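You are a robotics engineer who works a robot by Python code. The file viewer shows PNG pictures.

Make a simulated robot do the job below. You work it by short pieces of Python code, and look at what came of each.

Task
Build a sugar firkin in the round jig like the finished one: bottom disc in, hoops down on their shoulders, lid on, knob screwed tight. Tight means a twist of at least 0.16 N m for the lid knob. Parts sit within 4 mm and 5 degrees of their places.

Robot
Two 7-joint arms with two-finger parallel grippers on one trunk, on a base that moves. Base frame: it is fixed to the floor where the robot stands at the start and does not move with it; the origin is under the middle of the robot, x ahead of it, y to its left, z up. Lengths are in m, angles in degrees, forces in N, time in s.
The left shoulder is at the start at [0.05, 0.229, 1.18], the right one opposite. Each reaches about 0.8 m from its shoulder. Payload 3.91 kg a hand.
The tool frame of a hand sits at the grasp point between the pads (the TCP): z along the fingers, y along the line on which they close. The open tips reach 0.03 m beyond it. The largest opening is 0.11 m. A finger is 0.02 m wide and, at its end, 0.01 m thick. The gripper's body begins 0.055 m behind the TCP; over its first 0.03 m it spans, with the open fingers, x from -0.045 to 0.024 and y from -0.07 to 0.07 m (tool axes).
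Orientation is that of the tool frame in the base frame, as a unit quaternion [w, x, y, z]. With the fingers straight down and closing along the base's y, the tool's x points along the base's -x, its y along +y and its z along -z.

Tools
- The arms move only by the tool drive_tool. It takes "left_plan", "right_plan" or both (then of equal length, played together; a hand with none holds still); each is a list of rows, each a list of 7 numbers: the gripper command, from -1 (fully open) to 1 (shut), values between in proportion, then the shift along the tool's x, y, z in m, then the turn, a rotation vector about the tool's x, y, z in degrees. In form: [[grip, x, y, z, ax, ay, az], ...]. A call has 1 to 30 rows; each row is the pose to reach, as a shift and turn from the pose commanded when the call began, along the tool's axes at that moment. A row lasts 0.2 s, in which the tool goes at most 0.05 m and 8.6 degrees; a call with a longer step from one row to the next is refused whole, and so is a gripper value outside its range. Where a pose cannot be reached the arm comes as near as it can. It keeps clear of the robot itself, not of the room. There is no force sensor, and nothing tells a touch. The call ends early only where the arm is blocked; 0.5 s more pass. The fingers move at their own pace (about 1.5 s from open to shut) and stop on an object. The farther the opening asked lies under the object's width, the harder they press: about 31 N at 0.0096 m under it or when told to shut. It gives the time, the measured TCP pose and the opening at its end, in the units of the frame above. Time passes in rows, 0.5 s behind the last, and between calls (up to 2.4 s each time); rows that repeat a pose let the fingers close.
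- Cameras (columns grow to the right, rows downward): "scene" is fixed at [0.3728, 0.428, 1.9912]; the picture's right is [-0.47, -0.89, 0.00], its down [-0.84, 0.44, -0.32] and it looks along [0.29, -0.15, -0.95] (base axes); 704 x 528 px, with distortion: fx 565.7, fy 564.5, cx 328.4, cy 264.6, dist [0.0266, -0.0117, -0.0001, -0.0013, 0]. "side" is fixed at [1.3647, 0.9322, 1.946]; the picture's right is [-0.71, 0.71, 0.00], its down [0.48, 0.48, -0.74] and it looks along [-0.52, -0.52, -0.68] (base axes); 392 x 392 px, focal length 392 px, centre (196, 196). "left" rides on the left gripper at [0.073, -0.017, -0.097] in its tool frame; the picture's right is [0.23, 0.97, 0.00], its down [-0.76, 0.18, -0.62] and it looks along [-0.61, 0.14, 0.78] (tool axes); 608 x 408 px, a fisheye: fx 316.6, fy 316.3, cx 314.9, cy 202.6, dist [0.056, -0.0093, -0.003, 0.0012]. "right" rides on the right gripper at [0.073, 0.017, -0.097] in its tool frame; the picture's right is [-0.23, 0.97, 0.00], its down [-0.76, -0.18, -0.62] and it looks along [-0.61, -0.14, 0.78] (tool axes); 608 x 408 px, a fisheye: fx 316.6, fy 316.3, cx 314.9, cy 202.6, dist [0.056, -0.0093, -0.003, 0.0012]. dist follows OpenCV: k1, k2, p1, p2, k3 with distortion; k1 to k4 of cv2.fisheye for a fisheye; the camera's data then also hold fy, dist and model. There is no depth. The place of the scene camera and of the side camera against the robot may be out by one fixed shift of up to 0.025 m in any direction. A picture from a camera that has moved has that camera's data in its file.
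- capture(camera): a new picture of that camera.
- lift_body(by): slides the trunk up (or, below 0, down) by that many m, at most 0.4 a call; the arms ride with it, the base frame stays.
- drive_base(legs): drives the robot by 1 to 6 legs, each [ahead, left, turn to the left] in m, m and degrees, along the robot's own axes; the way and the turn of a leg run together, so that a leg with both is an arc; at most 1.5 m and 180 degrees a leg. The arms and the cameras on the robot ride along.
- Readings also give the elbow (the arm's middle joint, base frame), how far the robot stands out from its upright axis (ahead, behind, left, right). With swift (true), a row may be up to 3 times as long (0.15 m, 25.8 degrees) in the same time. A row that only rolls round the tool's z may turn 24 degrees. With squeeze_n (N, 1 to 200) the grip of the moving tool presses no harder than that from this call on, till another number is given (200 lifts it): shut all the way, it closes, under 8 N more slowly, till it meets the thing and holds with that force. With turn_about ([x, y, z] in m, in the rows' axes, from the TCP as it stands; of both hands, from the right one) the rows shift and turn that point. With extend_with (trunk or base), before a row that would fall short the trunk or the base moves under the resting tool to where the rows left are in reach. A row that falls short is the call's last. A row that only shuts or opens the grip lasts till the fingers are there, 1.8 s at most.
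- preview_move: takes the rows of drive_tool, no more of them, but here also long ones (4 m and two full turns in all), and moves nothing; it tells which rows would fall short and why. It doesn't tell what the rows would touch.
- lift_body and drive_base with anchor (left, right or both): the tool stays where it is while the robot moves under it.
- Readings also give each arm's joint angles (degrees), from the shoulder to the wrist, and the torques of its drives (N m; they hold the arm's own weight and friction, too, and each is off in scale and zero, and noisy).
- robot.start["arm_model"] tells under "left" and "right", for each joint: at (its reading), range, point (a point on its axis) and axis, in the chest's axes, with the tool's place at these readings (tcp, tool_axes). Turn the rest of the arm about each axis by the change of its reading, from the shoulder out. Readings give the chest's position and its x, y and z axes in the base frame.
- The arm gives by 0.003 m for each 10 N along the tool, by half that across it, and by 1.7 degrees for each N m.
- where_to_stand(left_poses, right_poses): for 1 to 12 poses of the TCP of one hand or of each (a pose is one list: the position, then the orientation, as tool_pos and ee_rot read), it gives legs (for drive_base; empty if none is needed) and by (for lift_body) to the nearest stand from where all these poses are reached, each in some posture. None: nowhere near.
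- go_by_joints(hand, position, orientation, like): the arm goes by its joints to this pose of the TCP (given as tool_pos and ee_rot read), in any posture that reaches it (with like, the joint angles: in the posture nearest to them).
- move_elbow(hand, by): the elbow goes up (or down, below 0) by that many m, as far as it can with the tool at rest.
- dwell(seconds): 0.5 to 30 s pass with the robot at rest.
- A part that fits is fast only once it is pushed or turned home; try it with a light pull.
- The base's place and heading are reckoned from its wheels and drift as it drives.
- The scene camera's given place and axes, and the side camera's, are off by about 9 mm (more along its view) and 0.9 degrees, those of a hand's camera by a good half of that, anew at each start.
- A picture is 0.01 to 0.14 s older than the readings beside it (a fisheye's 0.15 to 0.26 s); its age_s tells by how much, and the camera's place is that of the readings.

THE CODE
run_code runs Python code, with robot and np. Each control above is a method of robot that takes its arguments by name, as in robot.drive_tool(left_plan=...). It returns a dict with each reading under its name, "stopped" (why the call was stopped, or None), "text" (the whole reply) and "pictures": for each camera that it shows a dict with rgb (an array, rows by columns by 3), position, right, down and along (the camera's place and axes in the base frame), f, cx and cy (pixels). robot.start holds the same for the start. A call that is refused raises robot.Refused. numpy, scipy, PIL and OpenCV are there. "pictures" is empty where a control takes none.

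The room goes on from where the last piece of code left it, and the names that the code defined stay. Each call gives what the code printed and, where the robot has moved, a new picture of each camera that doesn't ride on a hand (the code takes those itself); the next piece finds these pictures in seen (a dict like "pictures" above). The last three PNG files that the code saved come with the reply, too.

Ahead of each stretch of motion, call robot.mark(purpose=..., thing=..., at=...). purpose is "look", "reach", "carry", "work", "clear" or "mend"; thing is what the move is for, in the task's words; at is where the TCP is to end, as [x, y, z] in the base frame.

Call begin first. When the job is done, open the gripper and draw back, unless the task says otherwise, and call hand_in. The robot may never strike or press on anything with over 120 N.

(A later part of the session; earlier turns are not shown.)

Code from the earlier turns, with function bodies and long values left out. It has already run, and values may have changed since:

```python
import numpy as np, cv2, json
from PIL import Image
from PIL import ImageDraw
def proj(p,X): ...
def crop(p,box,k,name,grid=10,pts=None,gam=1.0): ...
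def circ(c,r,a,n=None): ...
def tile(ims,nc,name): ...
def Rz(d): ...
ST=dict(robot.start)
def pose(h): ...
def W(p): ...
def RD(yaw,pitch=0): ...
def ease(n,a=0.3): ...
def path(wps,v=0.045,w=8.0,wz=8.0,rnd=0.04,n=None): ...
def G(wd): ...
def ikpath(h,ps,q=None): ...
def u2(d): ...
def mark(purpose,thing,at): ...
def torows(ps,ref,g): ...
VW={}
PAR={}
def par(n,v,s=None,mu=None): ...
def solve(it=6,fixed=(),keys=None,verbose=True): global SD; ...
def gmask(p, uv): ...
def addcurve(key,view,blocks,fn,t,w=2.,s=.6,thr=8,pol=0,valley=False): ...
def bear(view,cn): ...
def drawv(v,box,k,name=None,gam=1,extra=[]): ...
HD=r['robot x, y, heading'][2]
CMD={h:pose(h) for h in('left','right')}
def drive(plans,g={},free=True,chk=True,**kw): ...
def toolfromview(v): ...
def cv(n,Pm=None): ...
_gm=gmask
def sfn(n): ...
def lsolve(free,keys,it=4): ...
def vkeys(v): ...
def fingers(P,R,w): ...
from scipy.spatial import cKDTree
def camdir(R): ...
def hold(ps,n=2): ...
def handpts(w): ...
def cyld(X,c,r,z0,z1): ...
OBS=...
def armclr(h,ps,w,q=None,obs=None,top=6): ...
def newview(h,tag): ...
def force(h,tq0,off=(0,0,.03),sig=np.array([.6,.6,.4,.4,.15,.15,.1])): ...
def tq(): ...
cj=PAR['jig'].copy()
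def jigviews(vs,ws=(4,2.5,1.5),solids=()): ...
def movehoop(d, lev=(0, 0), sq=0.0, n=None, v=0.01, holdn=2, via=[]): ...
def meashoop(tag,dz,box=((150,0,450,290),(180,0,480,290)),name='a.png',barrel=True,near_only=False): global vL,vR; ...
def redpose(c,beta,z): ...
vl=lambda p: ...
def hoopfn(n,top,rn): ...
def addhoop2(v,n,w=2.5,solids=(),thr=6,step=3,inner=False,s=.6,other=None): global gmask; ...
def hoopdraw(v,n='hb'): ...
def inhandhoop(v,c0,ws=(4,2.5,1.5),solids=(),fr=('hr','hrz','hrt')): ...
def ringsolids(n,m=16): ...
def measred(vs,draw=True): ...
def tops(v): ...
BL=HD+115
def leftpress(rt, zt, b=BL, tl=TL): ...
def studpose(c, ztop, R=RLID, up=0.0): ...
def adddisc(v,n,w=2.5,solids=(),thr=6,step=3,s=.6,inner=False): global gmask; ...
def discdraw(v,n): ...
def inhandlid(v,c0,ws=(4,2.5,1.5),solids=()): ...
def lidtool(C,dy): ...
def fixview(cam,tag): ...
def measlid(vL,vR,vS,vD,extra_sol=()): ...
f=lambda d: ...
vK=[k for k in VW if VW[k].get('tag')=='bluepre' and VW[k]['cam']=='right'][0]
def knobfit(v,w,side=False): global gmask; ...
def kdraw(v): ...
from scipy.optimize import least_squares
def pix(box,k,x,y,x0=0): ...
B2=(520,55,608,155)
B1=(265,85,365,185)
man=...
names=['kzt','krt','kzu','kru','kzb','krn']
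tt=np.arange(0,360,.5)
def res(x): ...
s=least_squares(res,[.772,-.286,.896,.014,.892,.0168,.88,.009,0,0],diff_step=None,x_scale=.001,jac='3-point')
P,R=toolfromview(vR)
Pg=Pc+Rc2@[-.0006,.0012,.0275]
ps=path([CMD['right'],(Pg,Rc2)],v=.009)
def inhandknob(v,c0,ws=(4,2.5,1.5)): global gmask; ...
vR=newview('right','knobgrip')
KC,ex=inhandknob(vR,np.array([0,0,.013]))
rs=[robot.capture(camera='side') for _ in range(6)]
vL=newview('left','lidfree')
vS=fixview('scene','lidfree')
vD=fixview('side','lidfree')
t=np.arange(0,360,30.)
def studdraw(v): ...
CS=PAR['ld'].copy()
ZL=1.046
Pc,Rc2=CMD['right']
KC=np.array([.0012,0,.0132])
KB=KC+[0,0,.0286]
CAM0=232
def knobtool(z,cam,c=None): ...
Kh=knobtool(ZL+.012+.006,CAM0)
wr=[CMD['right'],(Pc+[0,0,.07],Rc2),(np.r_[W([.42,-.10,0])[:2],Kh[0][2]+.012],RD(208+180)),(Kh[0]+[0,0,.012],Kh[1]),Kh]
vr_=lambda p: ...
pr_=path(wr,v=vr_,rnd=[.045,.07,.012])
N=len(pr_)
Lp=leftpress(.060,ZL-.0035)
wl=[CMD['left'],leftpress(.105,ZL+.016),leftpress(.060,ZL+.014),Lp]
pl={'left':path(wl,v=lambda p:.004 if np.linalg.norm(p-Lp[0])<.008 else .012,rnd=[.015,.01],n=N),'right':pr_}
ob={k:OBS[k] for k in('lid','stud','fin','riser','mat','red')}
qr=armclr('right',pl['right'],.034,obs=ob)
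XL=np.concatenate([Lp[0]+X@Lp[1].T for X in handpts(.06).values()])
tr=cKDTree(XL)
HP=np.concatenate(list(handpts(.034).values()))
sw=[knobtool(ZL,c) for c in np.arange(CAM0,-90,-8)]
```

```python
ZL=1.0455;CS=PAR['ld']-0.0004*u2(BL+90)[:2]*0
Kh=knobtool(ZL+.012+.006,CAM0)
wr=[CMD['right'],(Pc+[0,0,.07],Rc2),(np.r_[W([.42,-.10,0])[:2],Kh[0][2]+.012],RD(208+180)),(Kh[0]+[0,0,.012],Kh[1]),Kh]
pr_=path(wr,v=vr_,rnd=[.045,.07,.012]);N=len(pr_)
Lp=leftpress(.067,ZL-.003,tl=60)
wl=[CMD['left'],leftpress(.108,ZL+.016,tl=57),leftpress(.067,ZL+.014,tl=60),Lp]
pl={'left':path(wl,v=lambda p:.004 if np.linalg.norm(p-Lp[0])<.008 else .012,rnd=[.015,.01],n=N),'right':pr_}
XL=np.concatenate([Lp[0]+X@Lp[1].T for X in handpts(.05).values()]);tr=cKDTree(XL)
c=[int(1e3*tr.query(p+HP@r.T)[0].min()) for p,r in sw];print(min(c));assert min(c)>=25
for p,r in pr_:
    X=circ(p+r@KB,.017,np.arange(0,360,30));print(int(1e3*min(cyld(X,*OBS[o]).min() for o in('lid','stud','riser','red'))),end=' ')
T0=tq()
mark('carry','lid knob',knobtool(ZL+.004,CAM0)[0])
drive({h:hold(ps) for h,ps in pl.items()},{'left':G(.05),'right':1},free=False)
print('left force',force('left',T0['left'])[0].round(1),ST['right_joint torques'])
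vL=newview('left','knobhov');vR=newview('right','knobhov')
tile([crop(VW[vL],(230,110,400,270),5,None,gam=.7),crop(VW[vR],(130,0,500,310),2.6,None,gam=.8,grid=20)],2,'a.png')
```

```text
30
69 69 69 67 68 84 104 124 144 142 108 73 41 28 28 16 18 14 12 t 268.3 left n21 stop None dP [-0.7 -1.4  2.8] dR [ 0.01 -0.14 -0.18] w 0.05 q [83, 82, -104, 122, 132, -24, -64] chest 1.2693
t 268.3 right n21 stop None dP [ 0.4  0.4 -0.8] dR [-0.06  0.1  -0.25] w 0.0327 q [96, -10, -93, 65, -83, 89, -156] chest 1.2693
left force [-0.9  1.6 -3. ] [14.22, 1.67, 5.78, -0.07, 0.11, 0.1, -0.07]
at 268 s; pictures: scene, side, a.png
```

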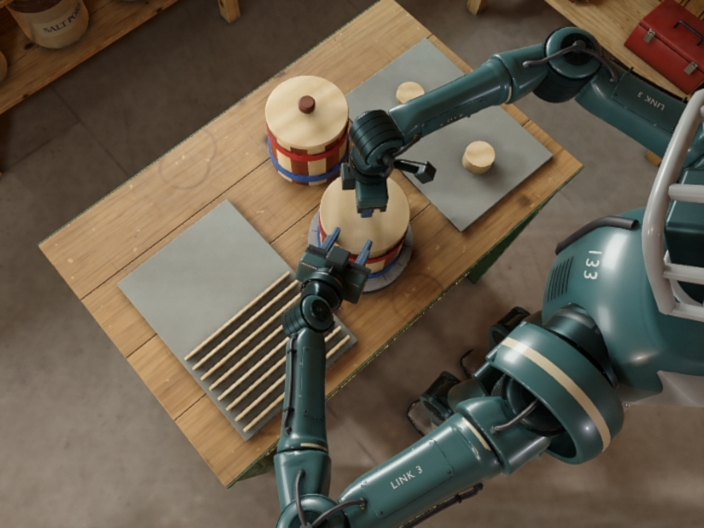

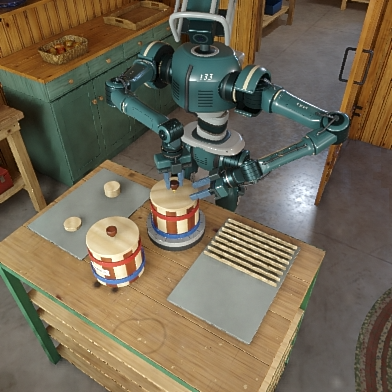

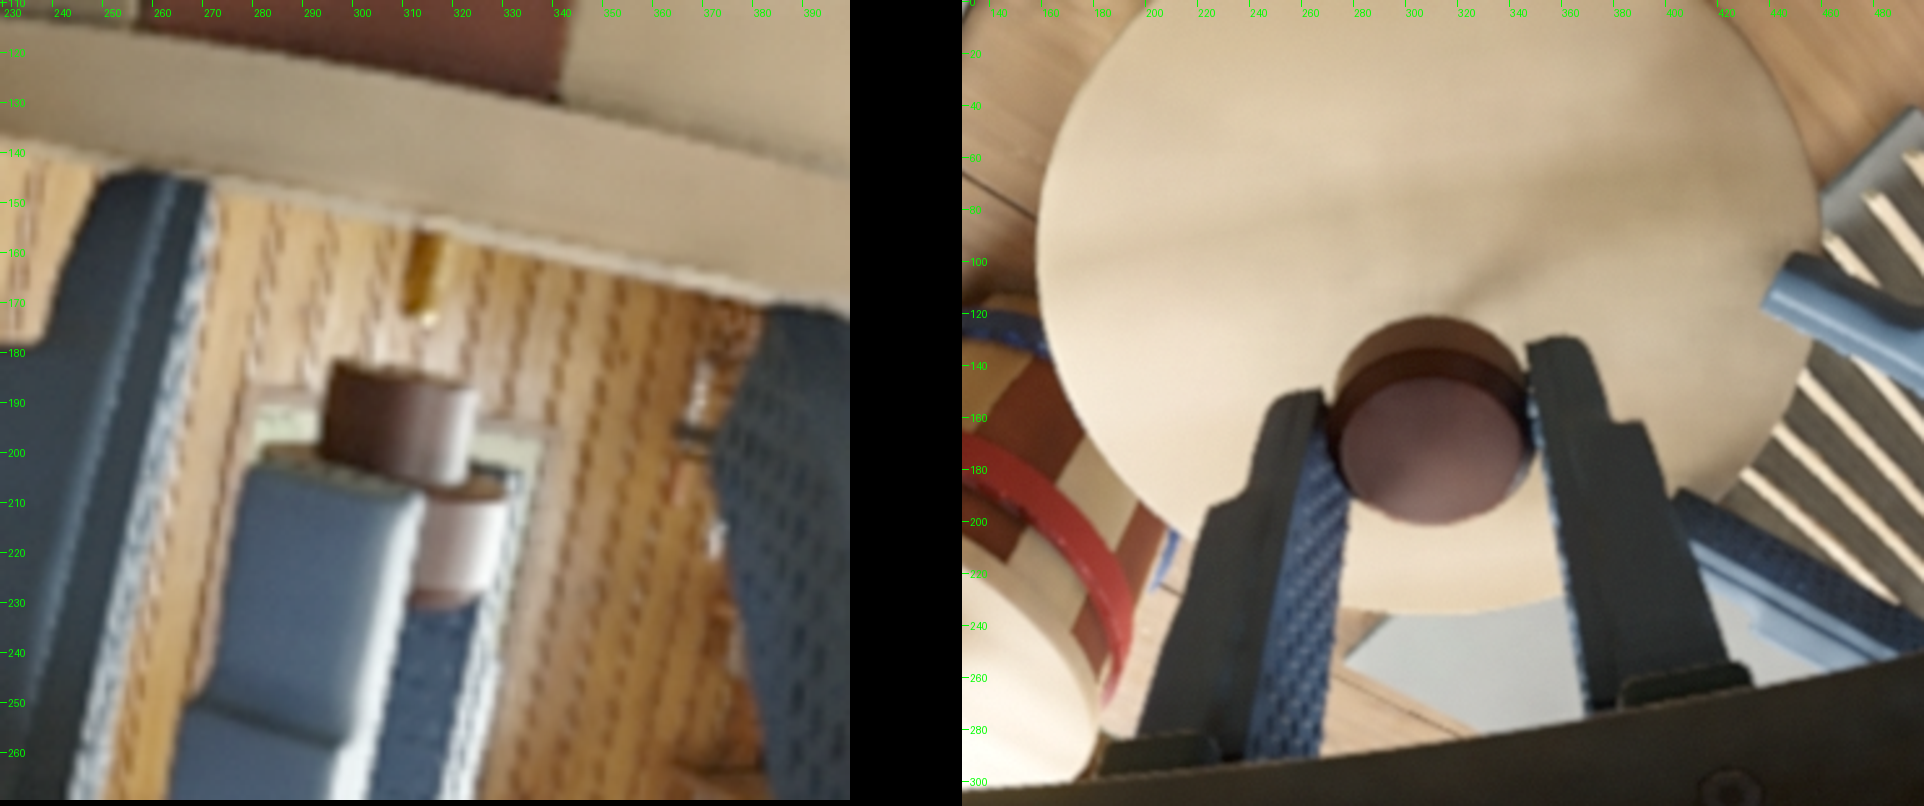

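```python
def lidright(vR):
    P,R=toolfromview(vR);oth=fingers(*pose('left'),ST['left_width']+.004)
    par('ld',CS,[.003,.003]);par('ldz',[ZL],[.002]);par('ldt',[0,0],[.004,.004])
    for w in(4,2.5,1.5): m=adddisc(vR,'ld',w,oth);lsolve(['ld','ldz','ldt'],[k for k in vkeys(vR) if k[1][:2]=='ld'])
    C=np.r_[PAR['ld'],PAR['ldz']];print('  lid',m,'in tool',(R.T@(C-P)).round(4),'world',((PAR['ld']-cj)*1e3).round(1),PAR['ldz'].round(4),'tool tilt',np.degrees(R[:2,2]).round(2));return R.T@(C-P)
LCt=lidright(vR);KCv,ex=inhandknob(vR,KC)
# side view: rectified strip in the vertical plane through the stud
def strip(v,c,z0=1.04,z1=1.10,hw=.028,k=14000,gam=.7):
    o=cv(v)['position'];d=np.r_[c-o[:2],0];d/=np.linalg.norm(d);e=np.array([-d[1],d[0],0])
    xs=np.arange(-hw,hw,1/k);zs=np.arange(z1,z0,-1/k);Xg,Zg=np.meshgrid(xs,zs)
    X=np.r_[c,0]+Xg.reshape(-1,1)*e+Zg.reshape(-1,1)*[0,0,1];u=proj(cv(v),X).reshape(*Xg.shape,2).astype(np.float32)
    im=cv2.remap(VW[v]['rgb'],u[...,0],u[...,1],cv2.INTER_CUBIC);I=Image.fromarray((255*(im/255.)**gam).astype(np.uint8));D=ImageDraw.Draw(I)
    for x in np.arange(-25,26,1):
        px=(x/1e3+hw)*k;D.line([px,I.height-(14 if x%5==0 else 6),px,I.height],fill=(0,255,0))
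        if x%5==0: D.text((px+2,I.height-26),str(x),fill=(0,255,0))
    for x in(-9,-3,0,3,9):
        px=(x/1e3+hw)*k
        for y in range(0,I.height,12): D.line([px,y,px,y+2],fill=(255,0,255))
    for z in np.arange(np.ceil(z0*200)/200,z1,.005): y=(z1-z)*k;D.line([0,y,10,y],fill=(0,255,255));D.text((12,y-5),'%.3f'%z,fill=(0,255,255))
    return I,e
I,e=strip(vL,CS);print('strip axis',e,'in tool',toolfromview(vR)[1].T@e)
tile([I,drawv(vR,(240,100,380,240),6,gam=.7,extra=ex)],2,'a.png')
```

```text
lid 62 in tool [0.002  0.0002 0.0601] world [0.3 0.5] [1.0453] tool tilt [ 0.1  -0.13]
  knob [37, 17] top in tool [0.002  0.0003 0.0122] [0.12 0.14] [0.3]
strip axis [0.7064 0.7078 0.    ] in tool [-0.9374 -0.3482 -0.0004]
at 268 s; pictures: a.png
```

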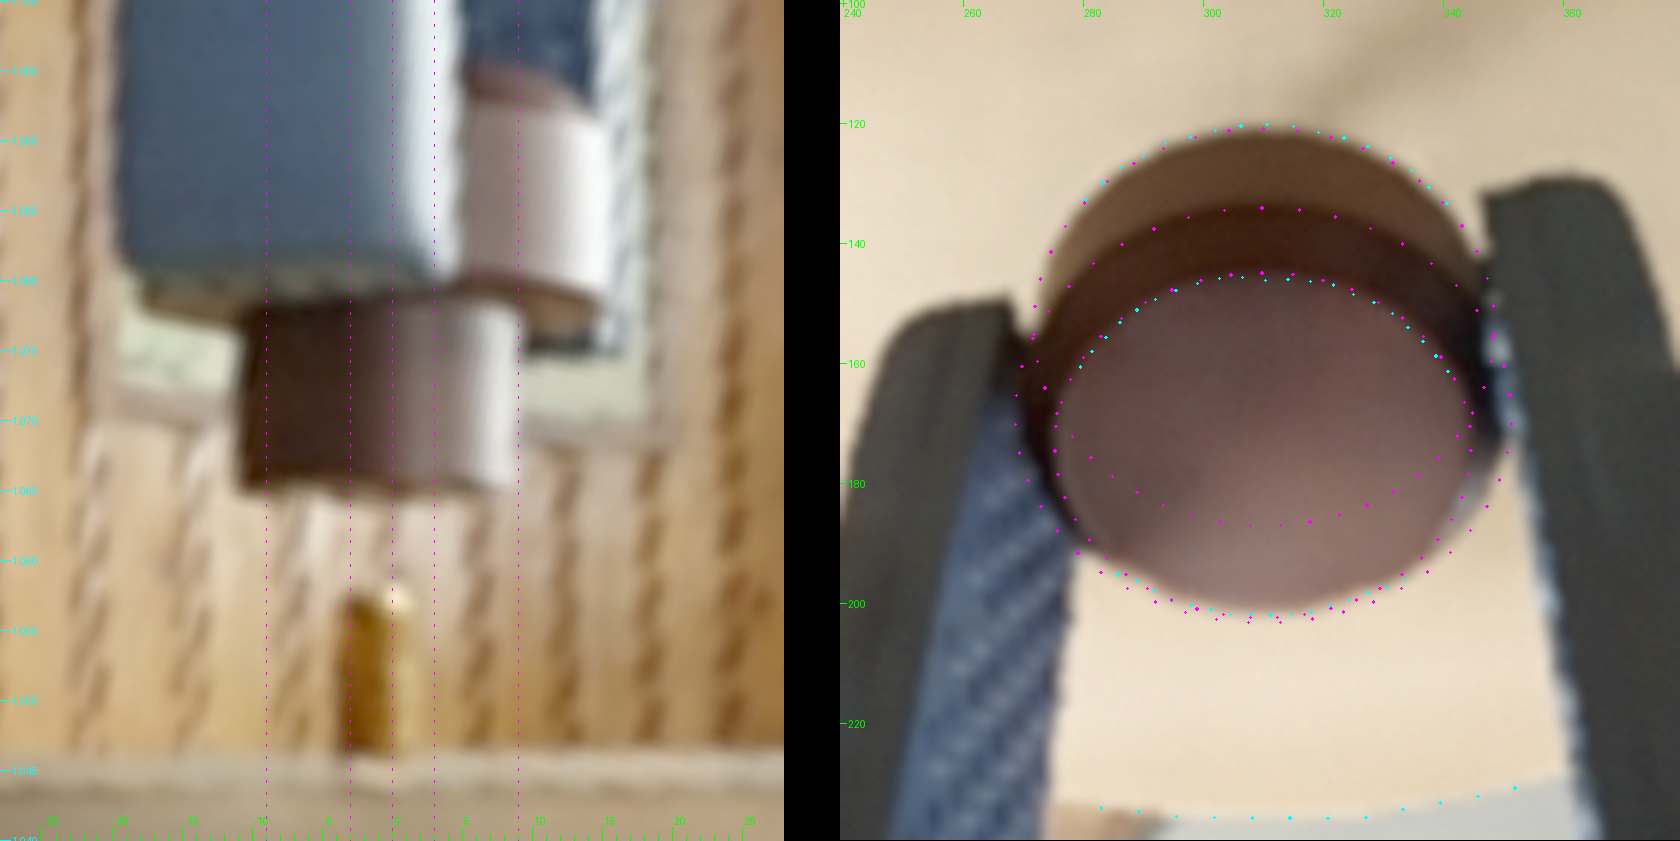

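```python
KB=np.array([.002,.0003,.0418])
(PL,RL),(PR,RR)=CMD['left'],CMD['right'];T0=tq();TFREE=T0
pr_=path([CMD['right'],(PR+[0,0,-.012],RR)],v=.003);N=len(pr_)
pl_=path([CMD['left'],(PL+[0,0,-.0025],RL)],n=N)
drive({'left':hold(pl_,1),'right':hold(pr_,1)},{'left':G(.05),'right':1},free=False)
def knobstate(tag,name='a.png'):
    global vL,vR
    for h in T0: F,d=force(h,TFREE[h]);print('  ',h,'dF',F.round(1),'dtq',d.round(2))
    vL=newview('left',tag);vR=newview('right',tag)
    LCt=lidright(vR);KCv,ex=inhandknob(vR,np.array([.002,0,.0122]));print('   knob top over lid',round((LCt[2]-KCv[2])*1e3,1))
    I,e=strip(vL,CS);tile([I,crop(VW[vR],(130,0,500,310),2.7,None,gam=1.3,grid=20,pts=ex)],2,name)
knobstate('knobon')
```

```text
t 269.9 left n7 stop None dP [-0.4 -1.8  5. ] dR [-0.29 -0.39 -0.12] w 0.05 q [82, 82, -104, 122, 133, -24, -65] chest 1.2693
t 269.9 right n7 stop None dP [ 0.3  0.8 -1.2] dR [ 0.03  0.16 -0.25] w 0.0327 q [95, -10, -94, 66, -83, 88, -156] chest 1.2693
   left dF [-1.6  1.4 -5.2] dtq [-1.75  0.12 -1.79 -0.9  -0.75 -0.74 -0.05]
   right dF [ 0.1  0.4 -1.2] dtq [-0.53 -1.1  -0.2  -0.37 -0.07 -0.01  0.  ]
  lid 60 in tool [0.0016 0.0006 0.048 ] world [-0.5  1.2] [1.0441] tool tilt [-0.04 -0.15]
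  knob [37, 17] top in tool [0.002  0.0003 0.0123] [0.12 0.14] [0.3]
   knob top over lid 35.7
at 270 s; pictures: scene, side, a.png
```

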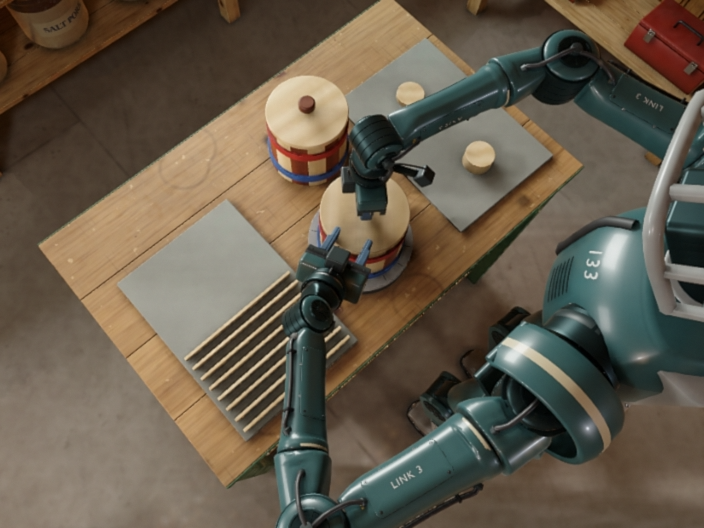

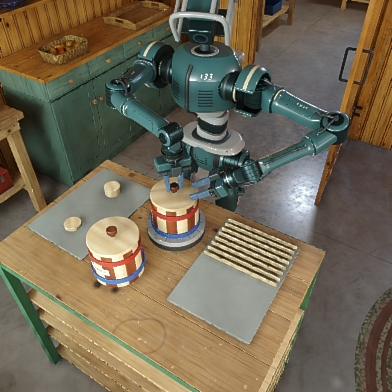

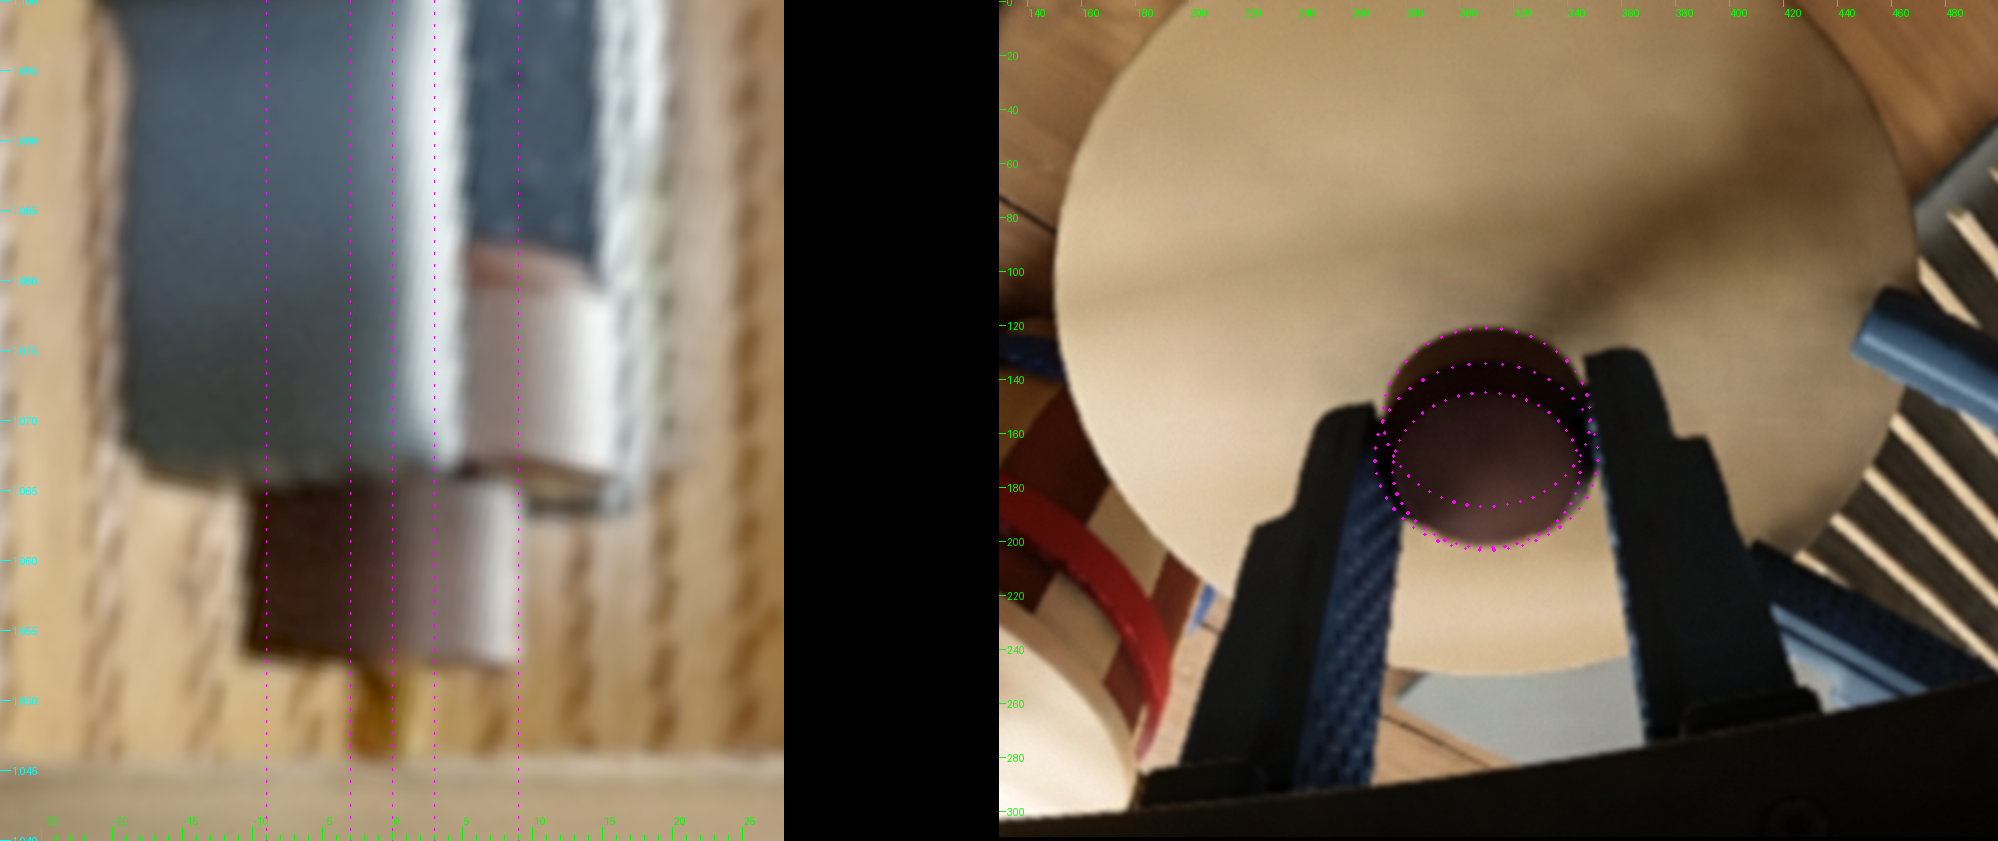

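```python
PR,RR=CMD['right']
pr_=path([CMD['right'],(PR+[0,0,-.006],RR)],v=.0025)
drive({'right':hold(pr_,1)},{'right':1},free=False)
knobstate('knobon2')
```

```text
t 271.2 right n5 stop None dP [ 0.6 -0.   3.6] dR [ 0.03  0.16 -0.19] w 0.0327 q [95, -10, -94, 65, -84, 87, -157] chest 1.2687
   left dF [-2.   1.2 -4.2] dtq [-1.8   0.31 -1.52 -0.47 -0.62 -0.67 -0.15]
   right dF [ 1.   0.3 -8.2] dtq [-2.9  -0.42 -2.46 -0.2  -0.26 -0.02 -0.02]
  lid 62 in tool [0.002  0.0006 0.0454] world [-0.3  0.6] [1.0458] tool tilt [-0.09  0.09]
  knob [37, 17] top in tool [0.002  0.0003 0.0123] [0.12 0.14] [0.29]
   knob top over lid 33.1
at 271 s; pictures: scene, side, a.png
```

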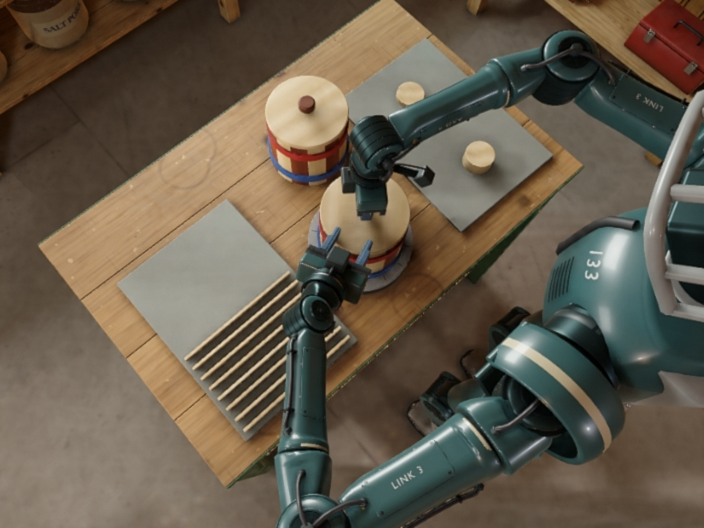

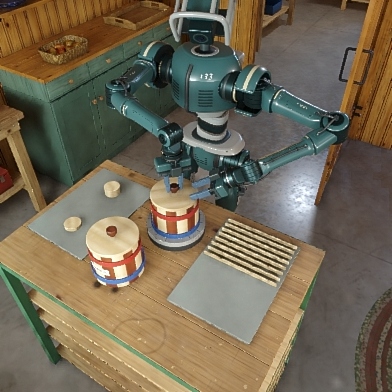

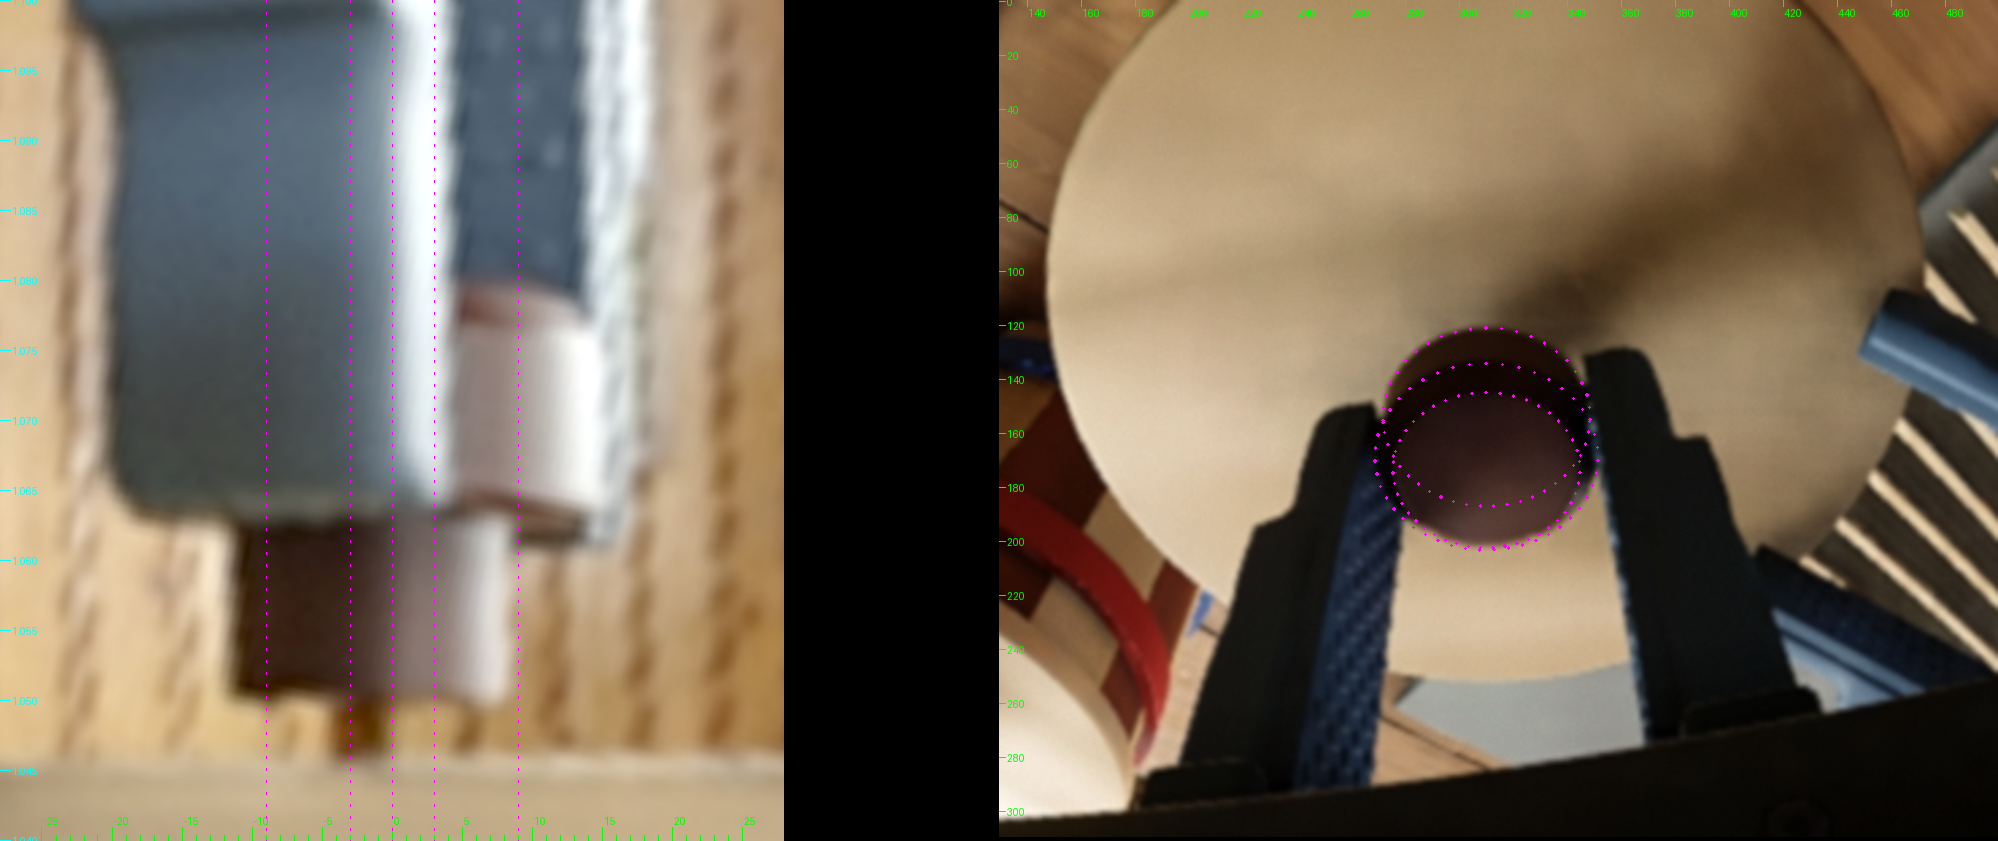

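```python
def screw(deg,feed,w=8.4,holdn=1,K=np.array([.0018,.0003,.02])):
    PR,RR=CMD['right'];C=PR+RR@K;n=int(np.ceil(abs(deg)/w))
    while np.diff(np.r_[0,ease(n,min(.3,1.5/n))]).max()*abs(deg)>w: n+=1
    ps=[]
    for s in ease(n,min(.3,1.5/n)):
        R=Rz(-deg*s)@RR;ps.append((C-R@K-[0,0,feed*s],R))
    drive({'right':hold(ps,holdn)},{'right':1},free=False)
    print('   j7 torque',ST['right_joint torques'][6],'cam',round((camdir(CMD['right'][1])-HD)%360))
mark('work','lid knob',CMD['right'][0]-[0,0,.002])
screw(175,.0012)
knobstate('turn1')
```

```text
t 276.0 right n23 stop None dP [ 0.4 -0.5  5. ] dR [ 0.11 -0.35  0.28] w 0.0327 q [100, -10, -102, 67, -76, 82, 18] chest 1.2679
   j7 torque -0.03 cam 57
   left dF [-1.   0.5 -4.3] dtq [-1.16 -0.37 -1.33 -0.64 -0.64 -0.64 -0.08]
   right dF [ 1.7  1.9 -8.2] dtq [-2.66 -0.33 -2.34 -0.58 -0.21 -0.44  0.04]
  lid 54 in tool [0.0022 0.0005 0.0448] world [1.1 0.5] [1.0462] tool tilt [0.24 0.07]
  knob [32, 17] top in tool [0.003  0.0005 0.0108] [0.12 0.16] [0.3]
   knob top over lid 34.0
at 276 s; pictures: scene, side, a.png
```

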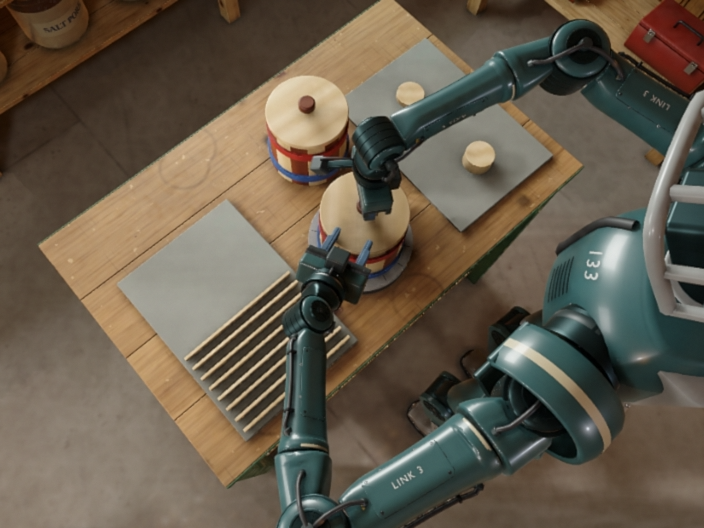

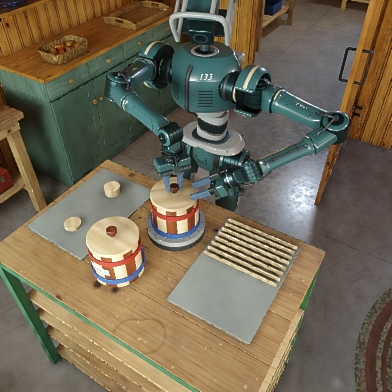

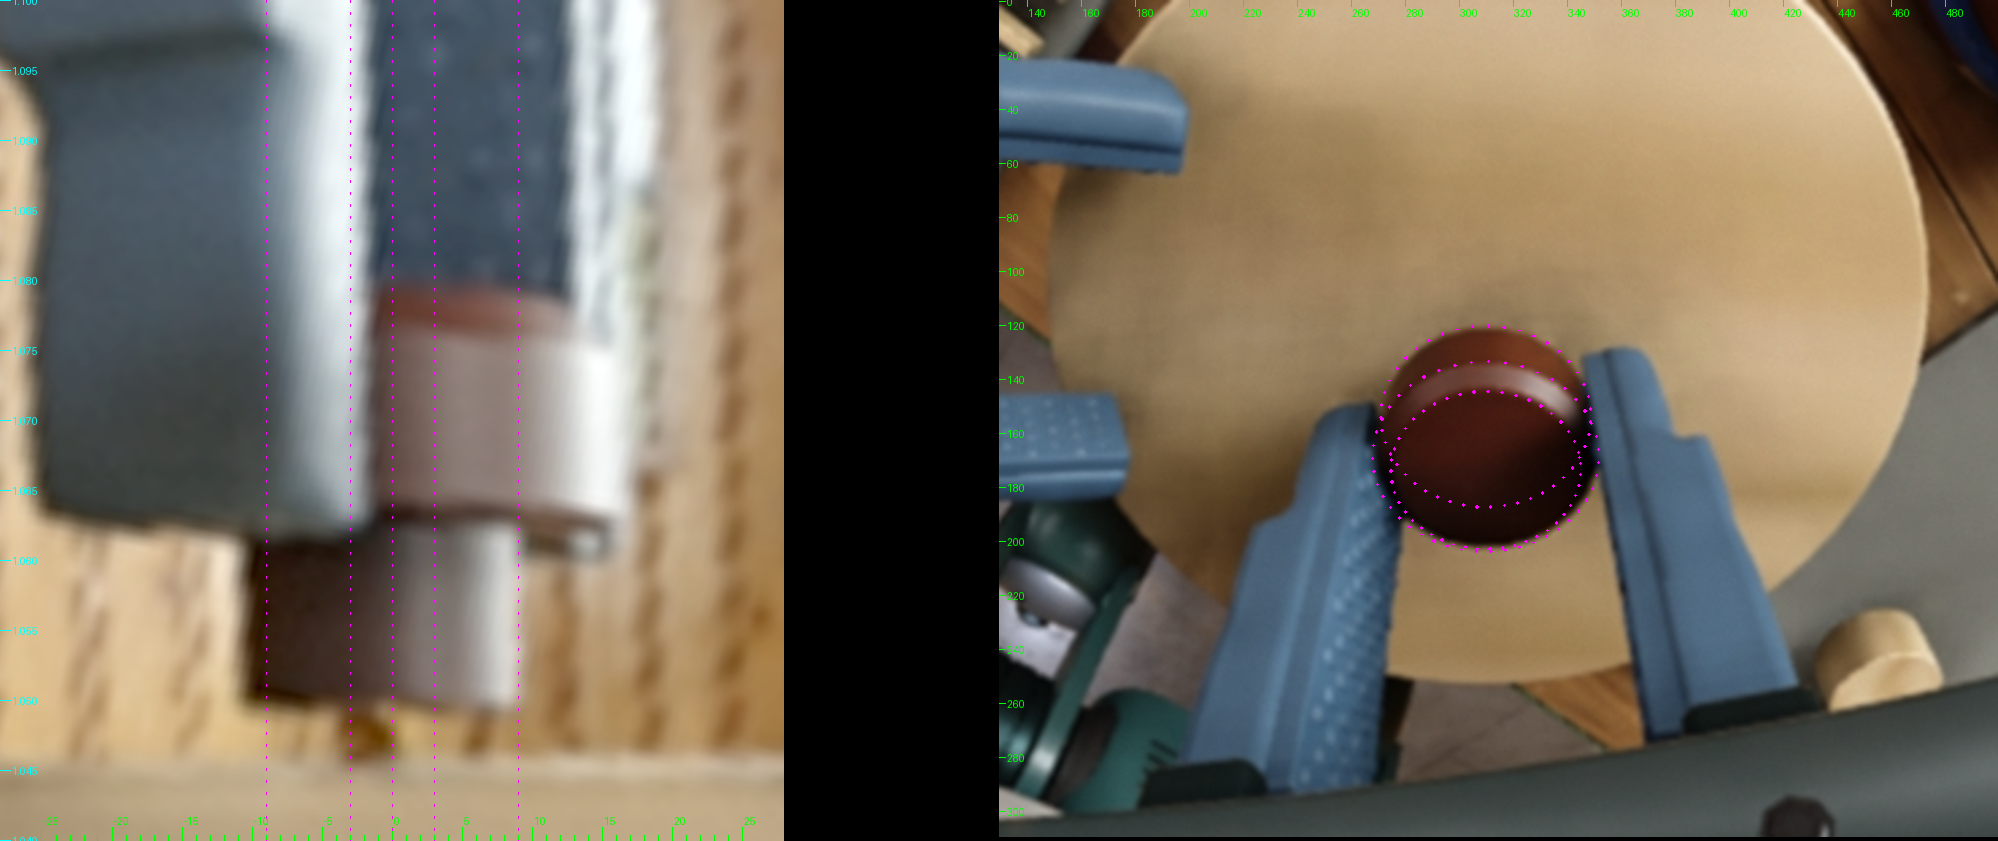

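```python
screw(143,.0002,K=np.array([.002,.0003,.02]))
knobstate('turn2')
```

```text
t 280.1 right n20 stop None dP [-1.1 -1.2  3.5] dR [0.   0.   0.06] w 0.0327 q [108, -14, -113, 66, -61, 74, 157] chest 1.2642
   j7 torque -0.01 cam 274
   left dF [-0.6  0.7 -4.6] dtq [-1.37 -0.39 -1.23 -0.86 -0.66 -0.61 -0.03]
   right dF [ 2.8  1.1 -7.8] dtq [-2.95  0.19 -2.99 -1.65 -0.09 -0.28  0.06]
  lid 61 in tool [ 0.0018 -0.0004  0.0444] world [0.  0.5] [1.0451] tool tilt [0.3  0.05]
  knob [37, 17] top in tool [0.0024 0.0001 0.0113] [0.07 0.17] [0.29]
   knob top over lid 33.1
at 280 s; pictures: scene, side, a.png
```

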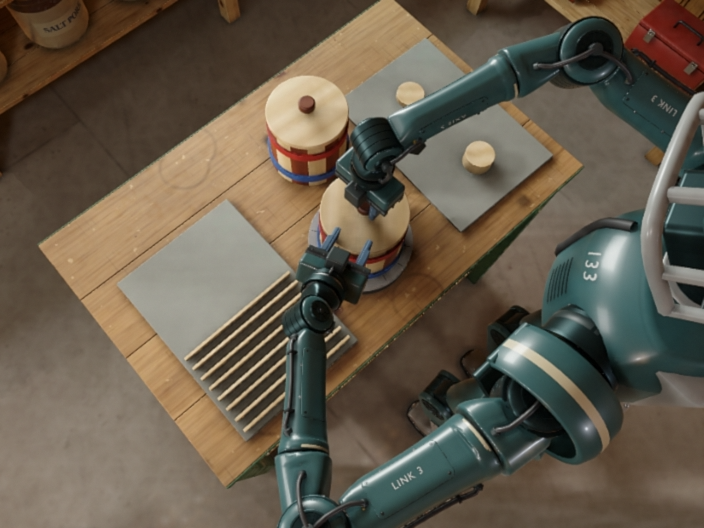

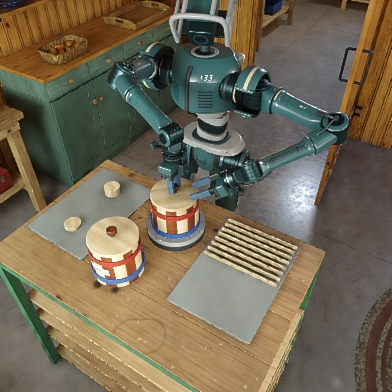

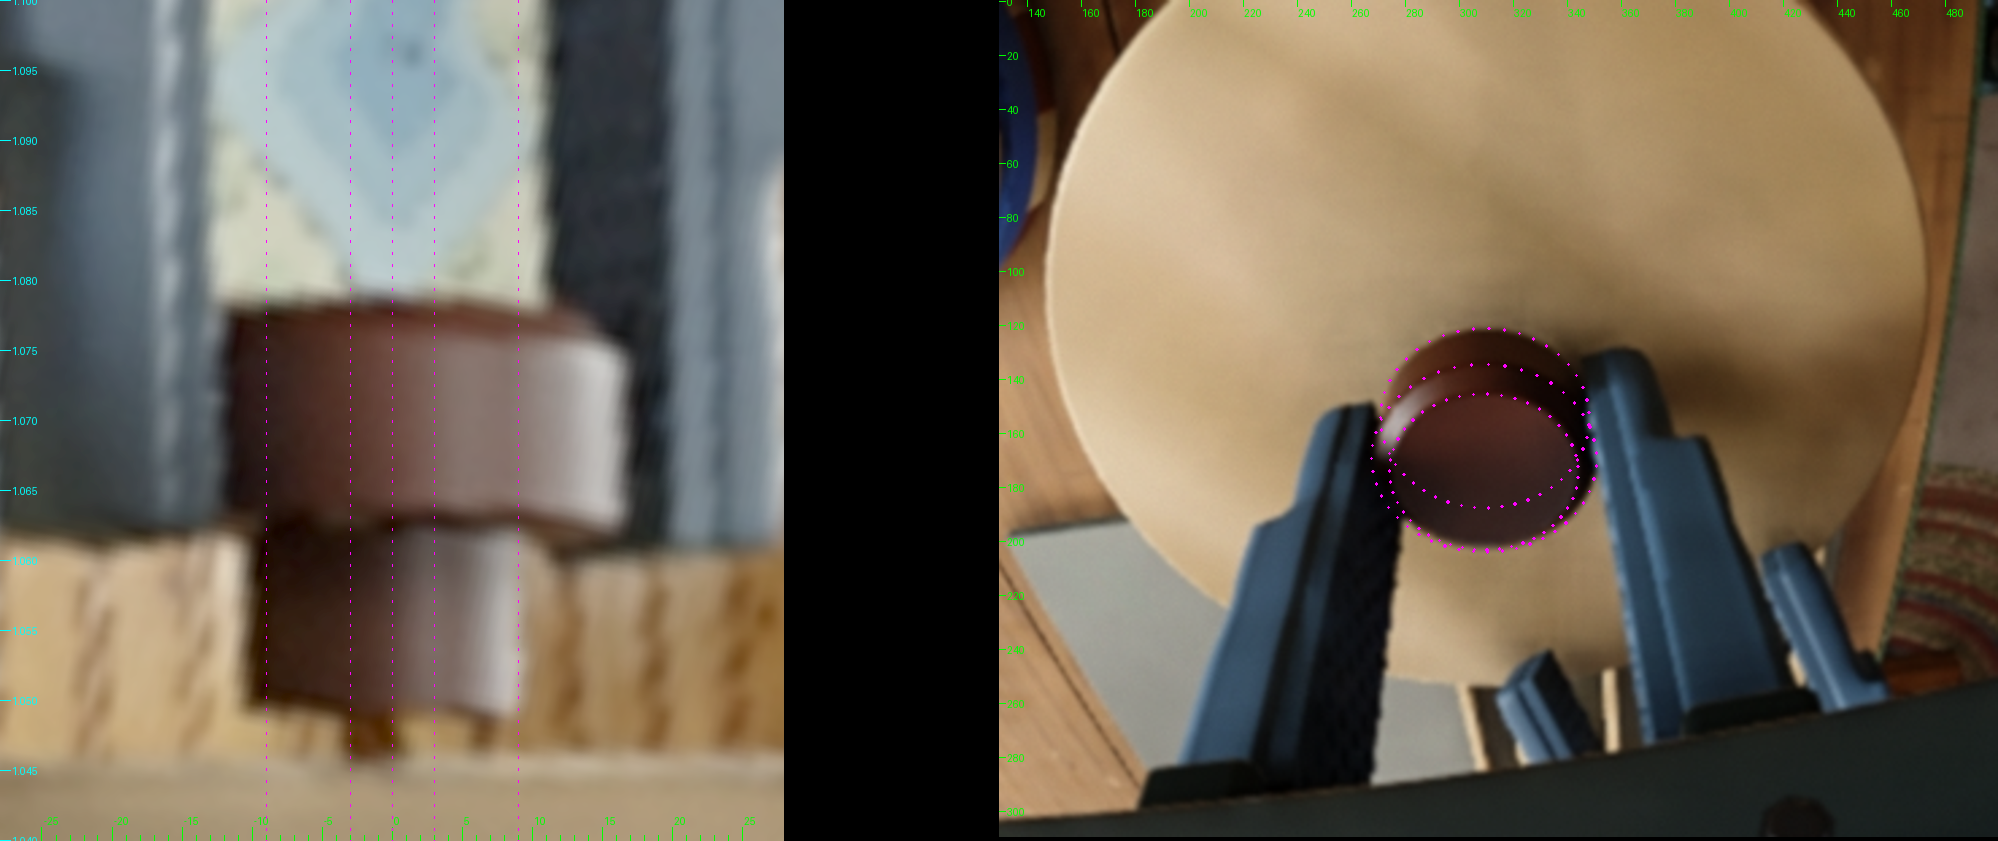

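```python
def rolls(P,R,deg,w):
    n=int(np.ceil(abs(deg)/w))
    while np.diff(np.r_[0,ease(n,min(.3,1.5/n))]).max()*abs(deg)>w: n+=1
    return [(P,Rz(-deg*s)@R) for s in ease(n,min(.3,1.5/n))]
def regrip(back,shift,up,sq=13):
    PR,RR=CMD['right'];P1=PR+RR@np.array(shift)+[0,0,up]
    ps=[(PR+[0,0,up],RR),(PR+[0,0,up],RR),(P1,RR)]+rolls(P1,RR,-back,23.5);ps+=[ps[-1]]*2
    g=[1,G(.044)]+[G(.044)]*(len(ps)-3)+[1]
    drive({'right':ps},{'right':g},free=False,squeeze_n=sq)
def turn(deg,press,w=18):
    PR,RR=CMD['right'];P1=PR-[0,0,press]
    ps=([(P1,RR)] if press else [])+rolls(P1,RR,deg,w)
    drive({'right':hold(ps,1)},{'right':1},free=False);print('   j7 torque',ST['right_joint torques'][6],'cam',round((camdir(CMD['right'][1])-HD)%360))
regrip(318,[.002,-.0002,0],.0028)
TFREE['right']=np.array(ST['right_joint torques']);print(TFREE['right'])
vR=newview('right','regrip');vL=newview('left','regrip');LCt=lidright(vR);KCv,ex=inhandknob(vR,np.array([0,0,.012]))
I,e=strip(vL,CS);tile([I,crop(VW[vR],(130,0,500,310),2.6,None,gam=1.,grid=20,pts=ex)],2,'a.png')
```

```text
t 285.3 right n20 stop None dP [-0.9  1.   1.4] dR [-0.16  0.03 -0.25] w 0.0327 q [95, -10, -94, 66, -84, 88, -156] chest 1.2654
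[14.35  1.12  5.97  0.34  0.23  0.1  -0.06]
  lid 61 in tool [0.0008 0.0007 0.0433] world [-0.6  0.5] [1.0469] tool tilt [ 0.16 -0.17]
  knob [37, 17] top in tool [0.0009 0.0003 0.011 ] [0.12 0.14] [0.29]
at 285 s; pictures: scene, side, a.png
```

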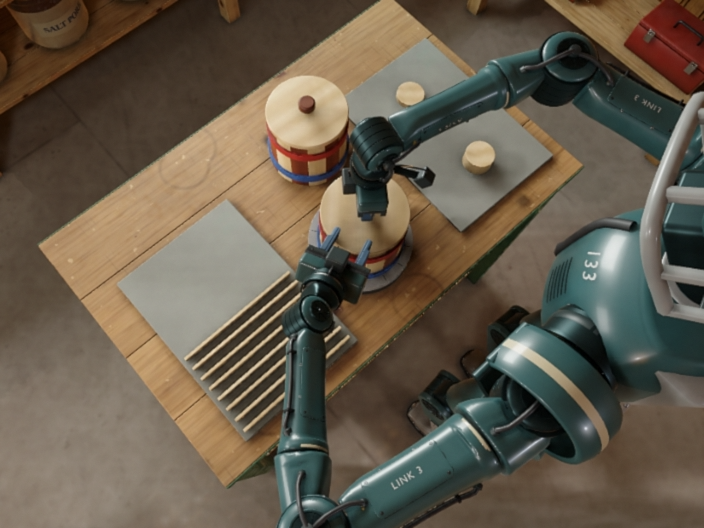

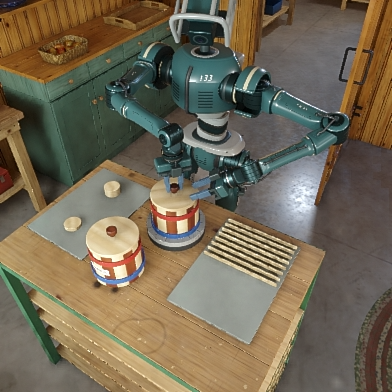

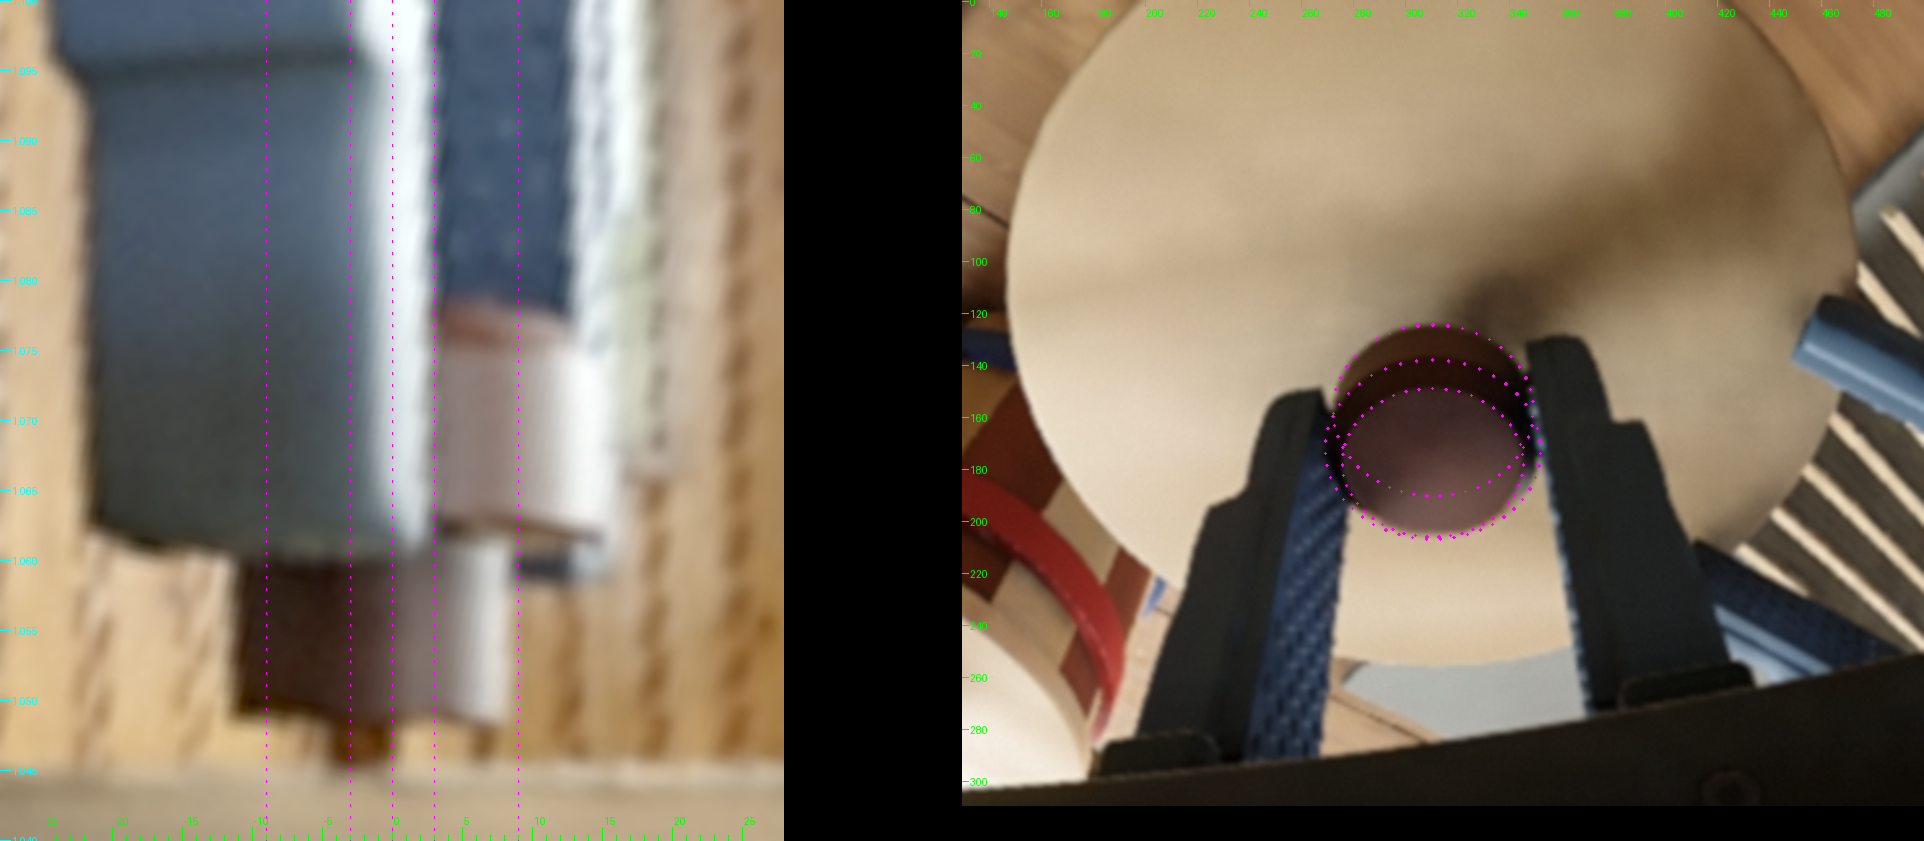

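```python
turn(320,.0026)
knobstate('turn3')
```

```text
t 289.8 right n21 stop None dP [-1.3  1.6  2.3] dR [ 0.25 -0.05 -0.  ] w 0.0327 q [107, -13, -112, 66, -63, 75, 160] chest 1.2651
   j7 torque -0.02 cam 272
   left dF [-0.  -0.1 -5.5] dtq [-1.26 -0.52 -1.78 -0.66 -0.67 -0.57 -0.03]
   right dF [ 3.7 -1.4 -4. ] dtq [-1.81  2.4  -2.55 -2.09 -0.33  0.23  0.04]
  lid 59 in tool [ 0.0007 -0.0004  0.0428] world [1.  1.1] [1.045] tool tilt [0.05 0.29]
  knob [36, 17] top in tool [ 0.001  -0.0001  0.0112] [0.08 0.18] [0.3]
   knob top over lid 31.6
at 290 s; pictures: scene, side, a.png
```

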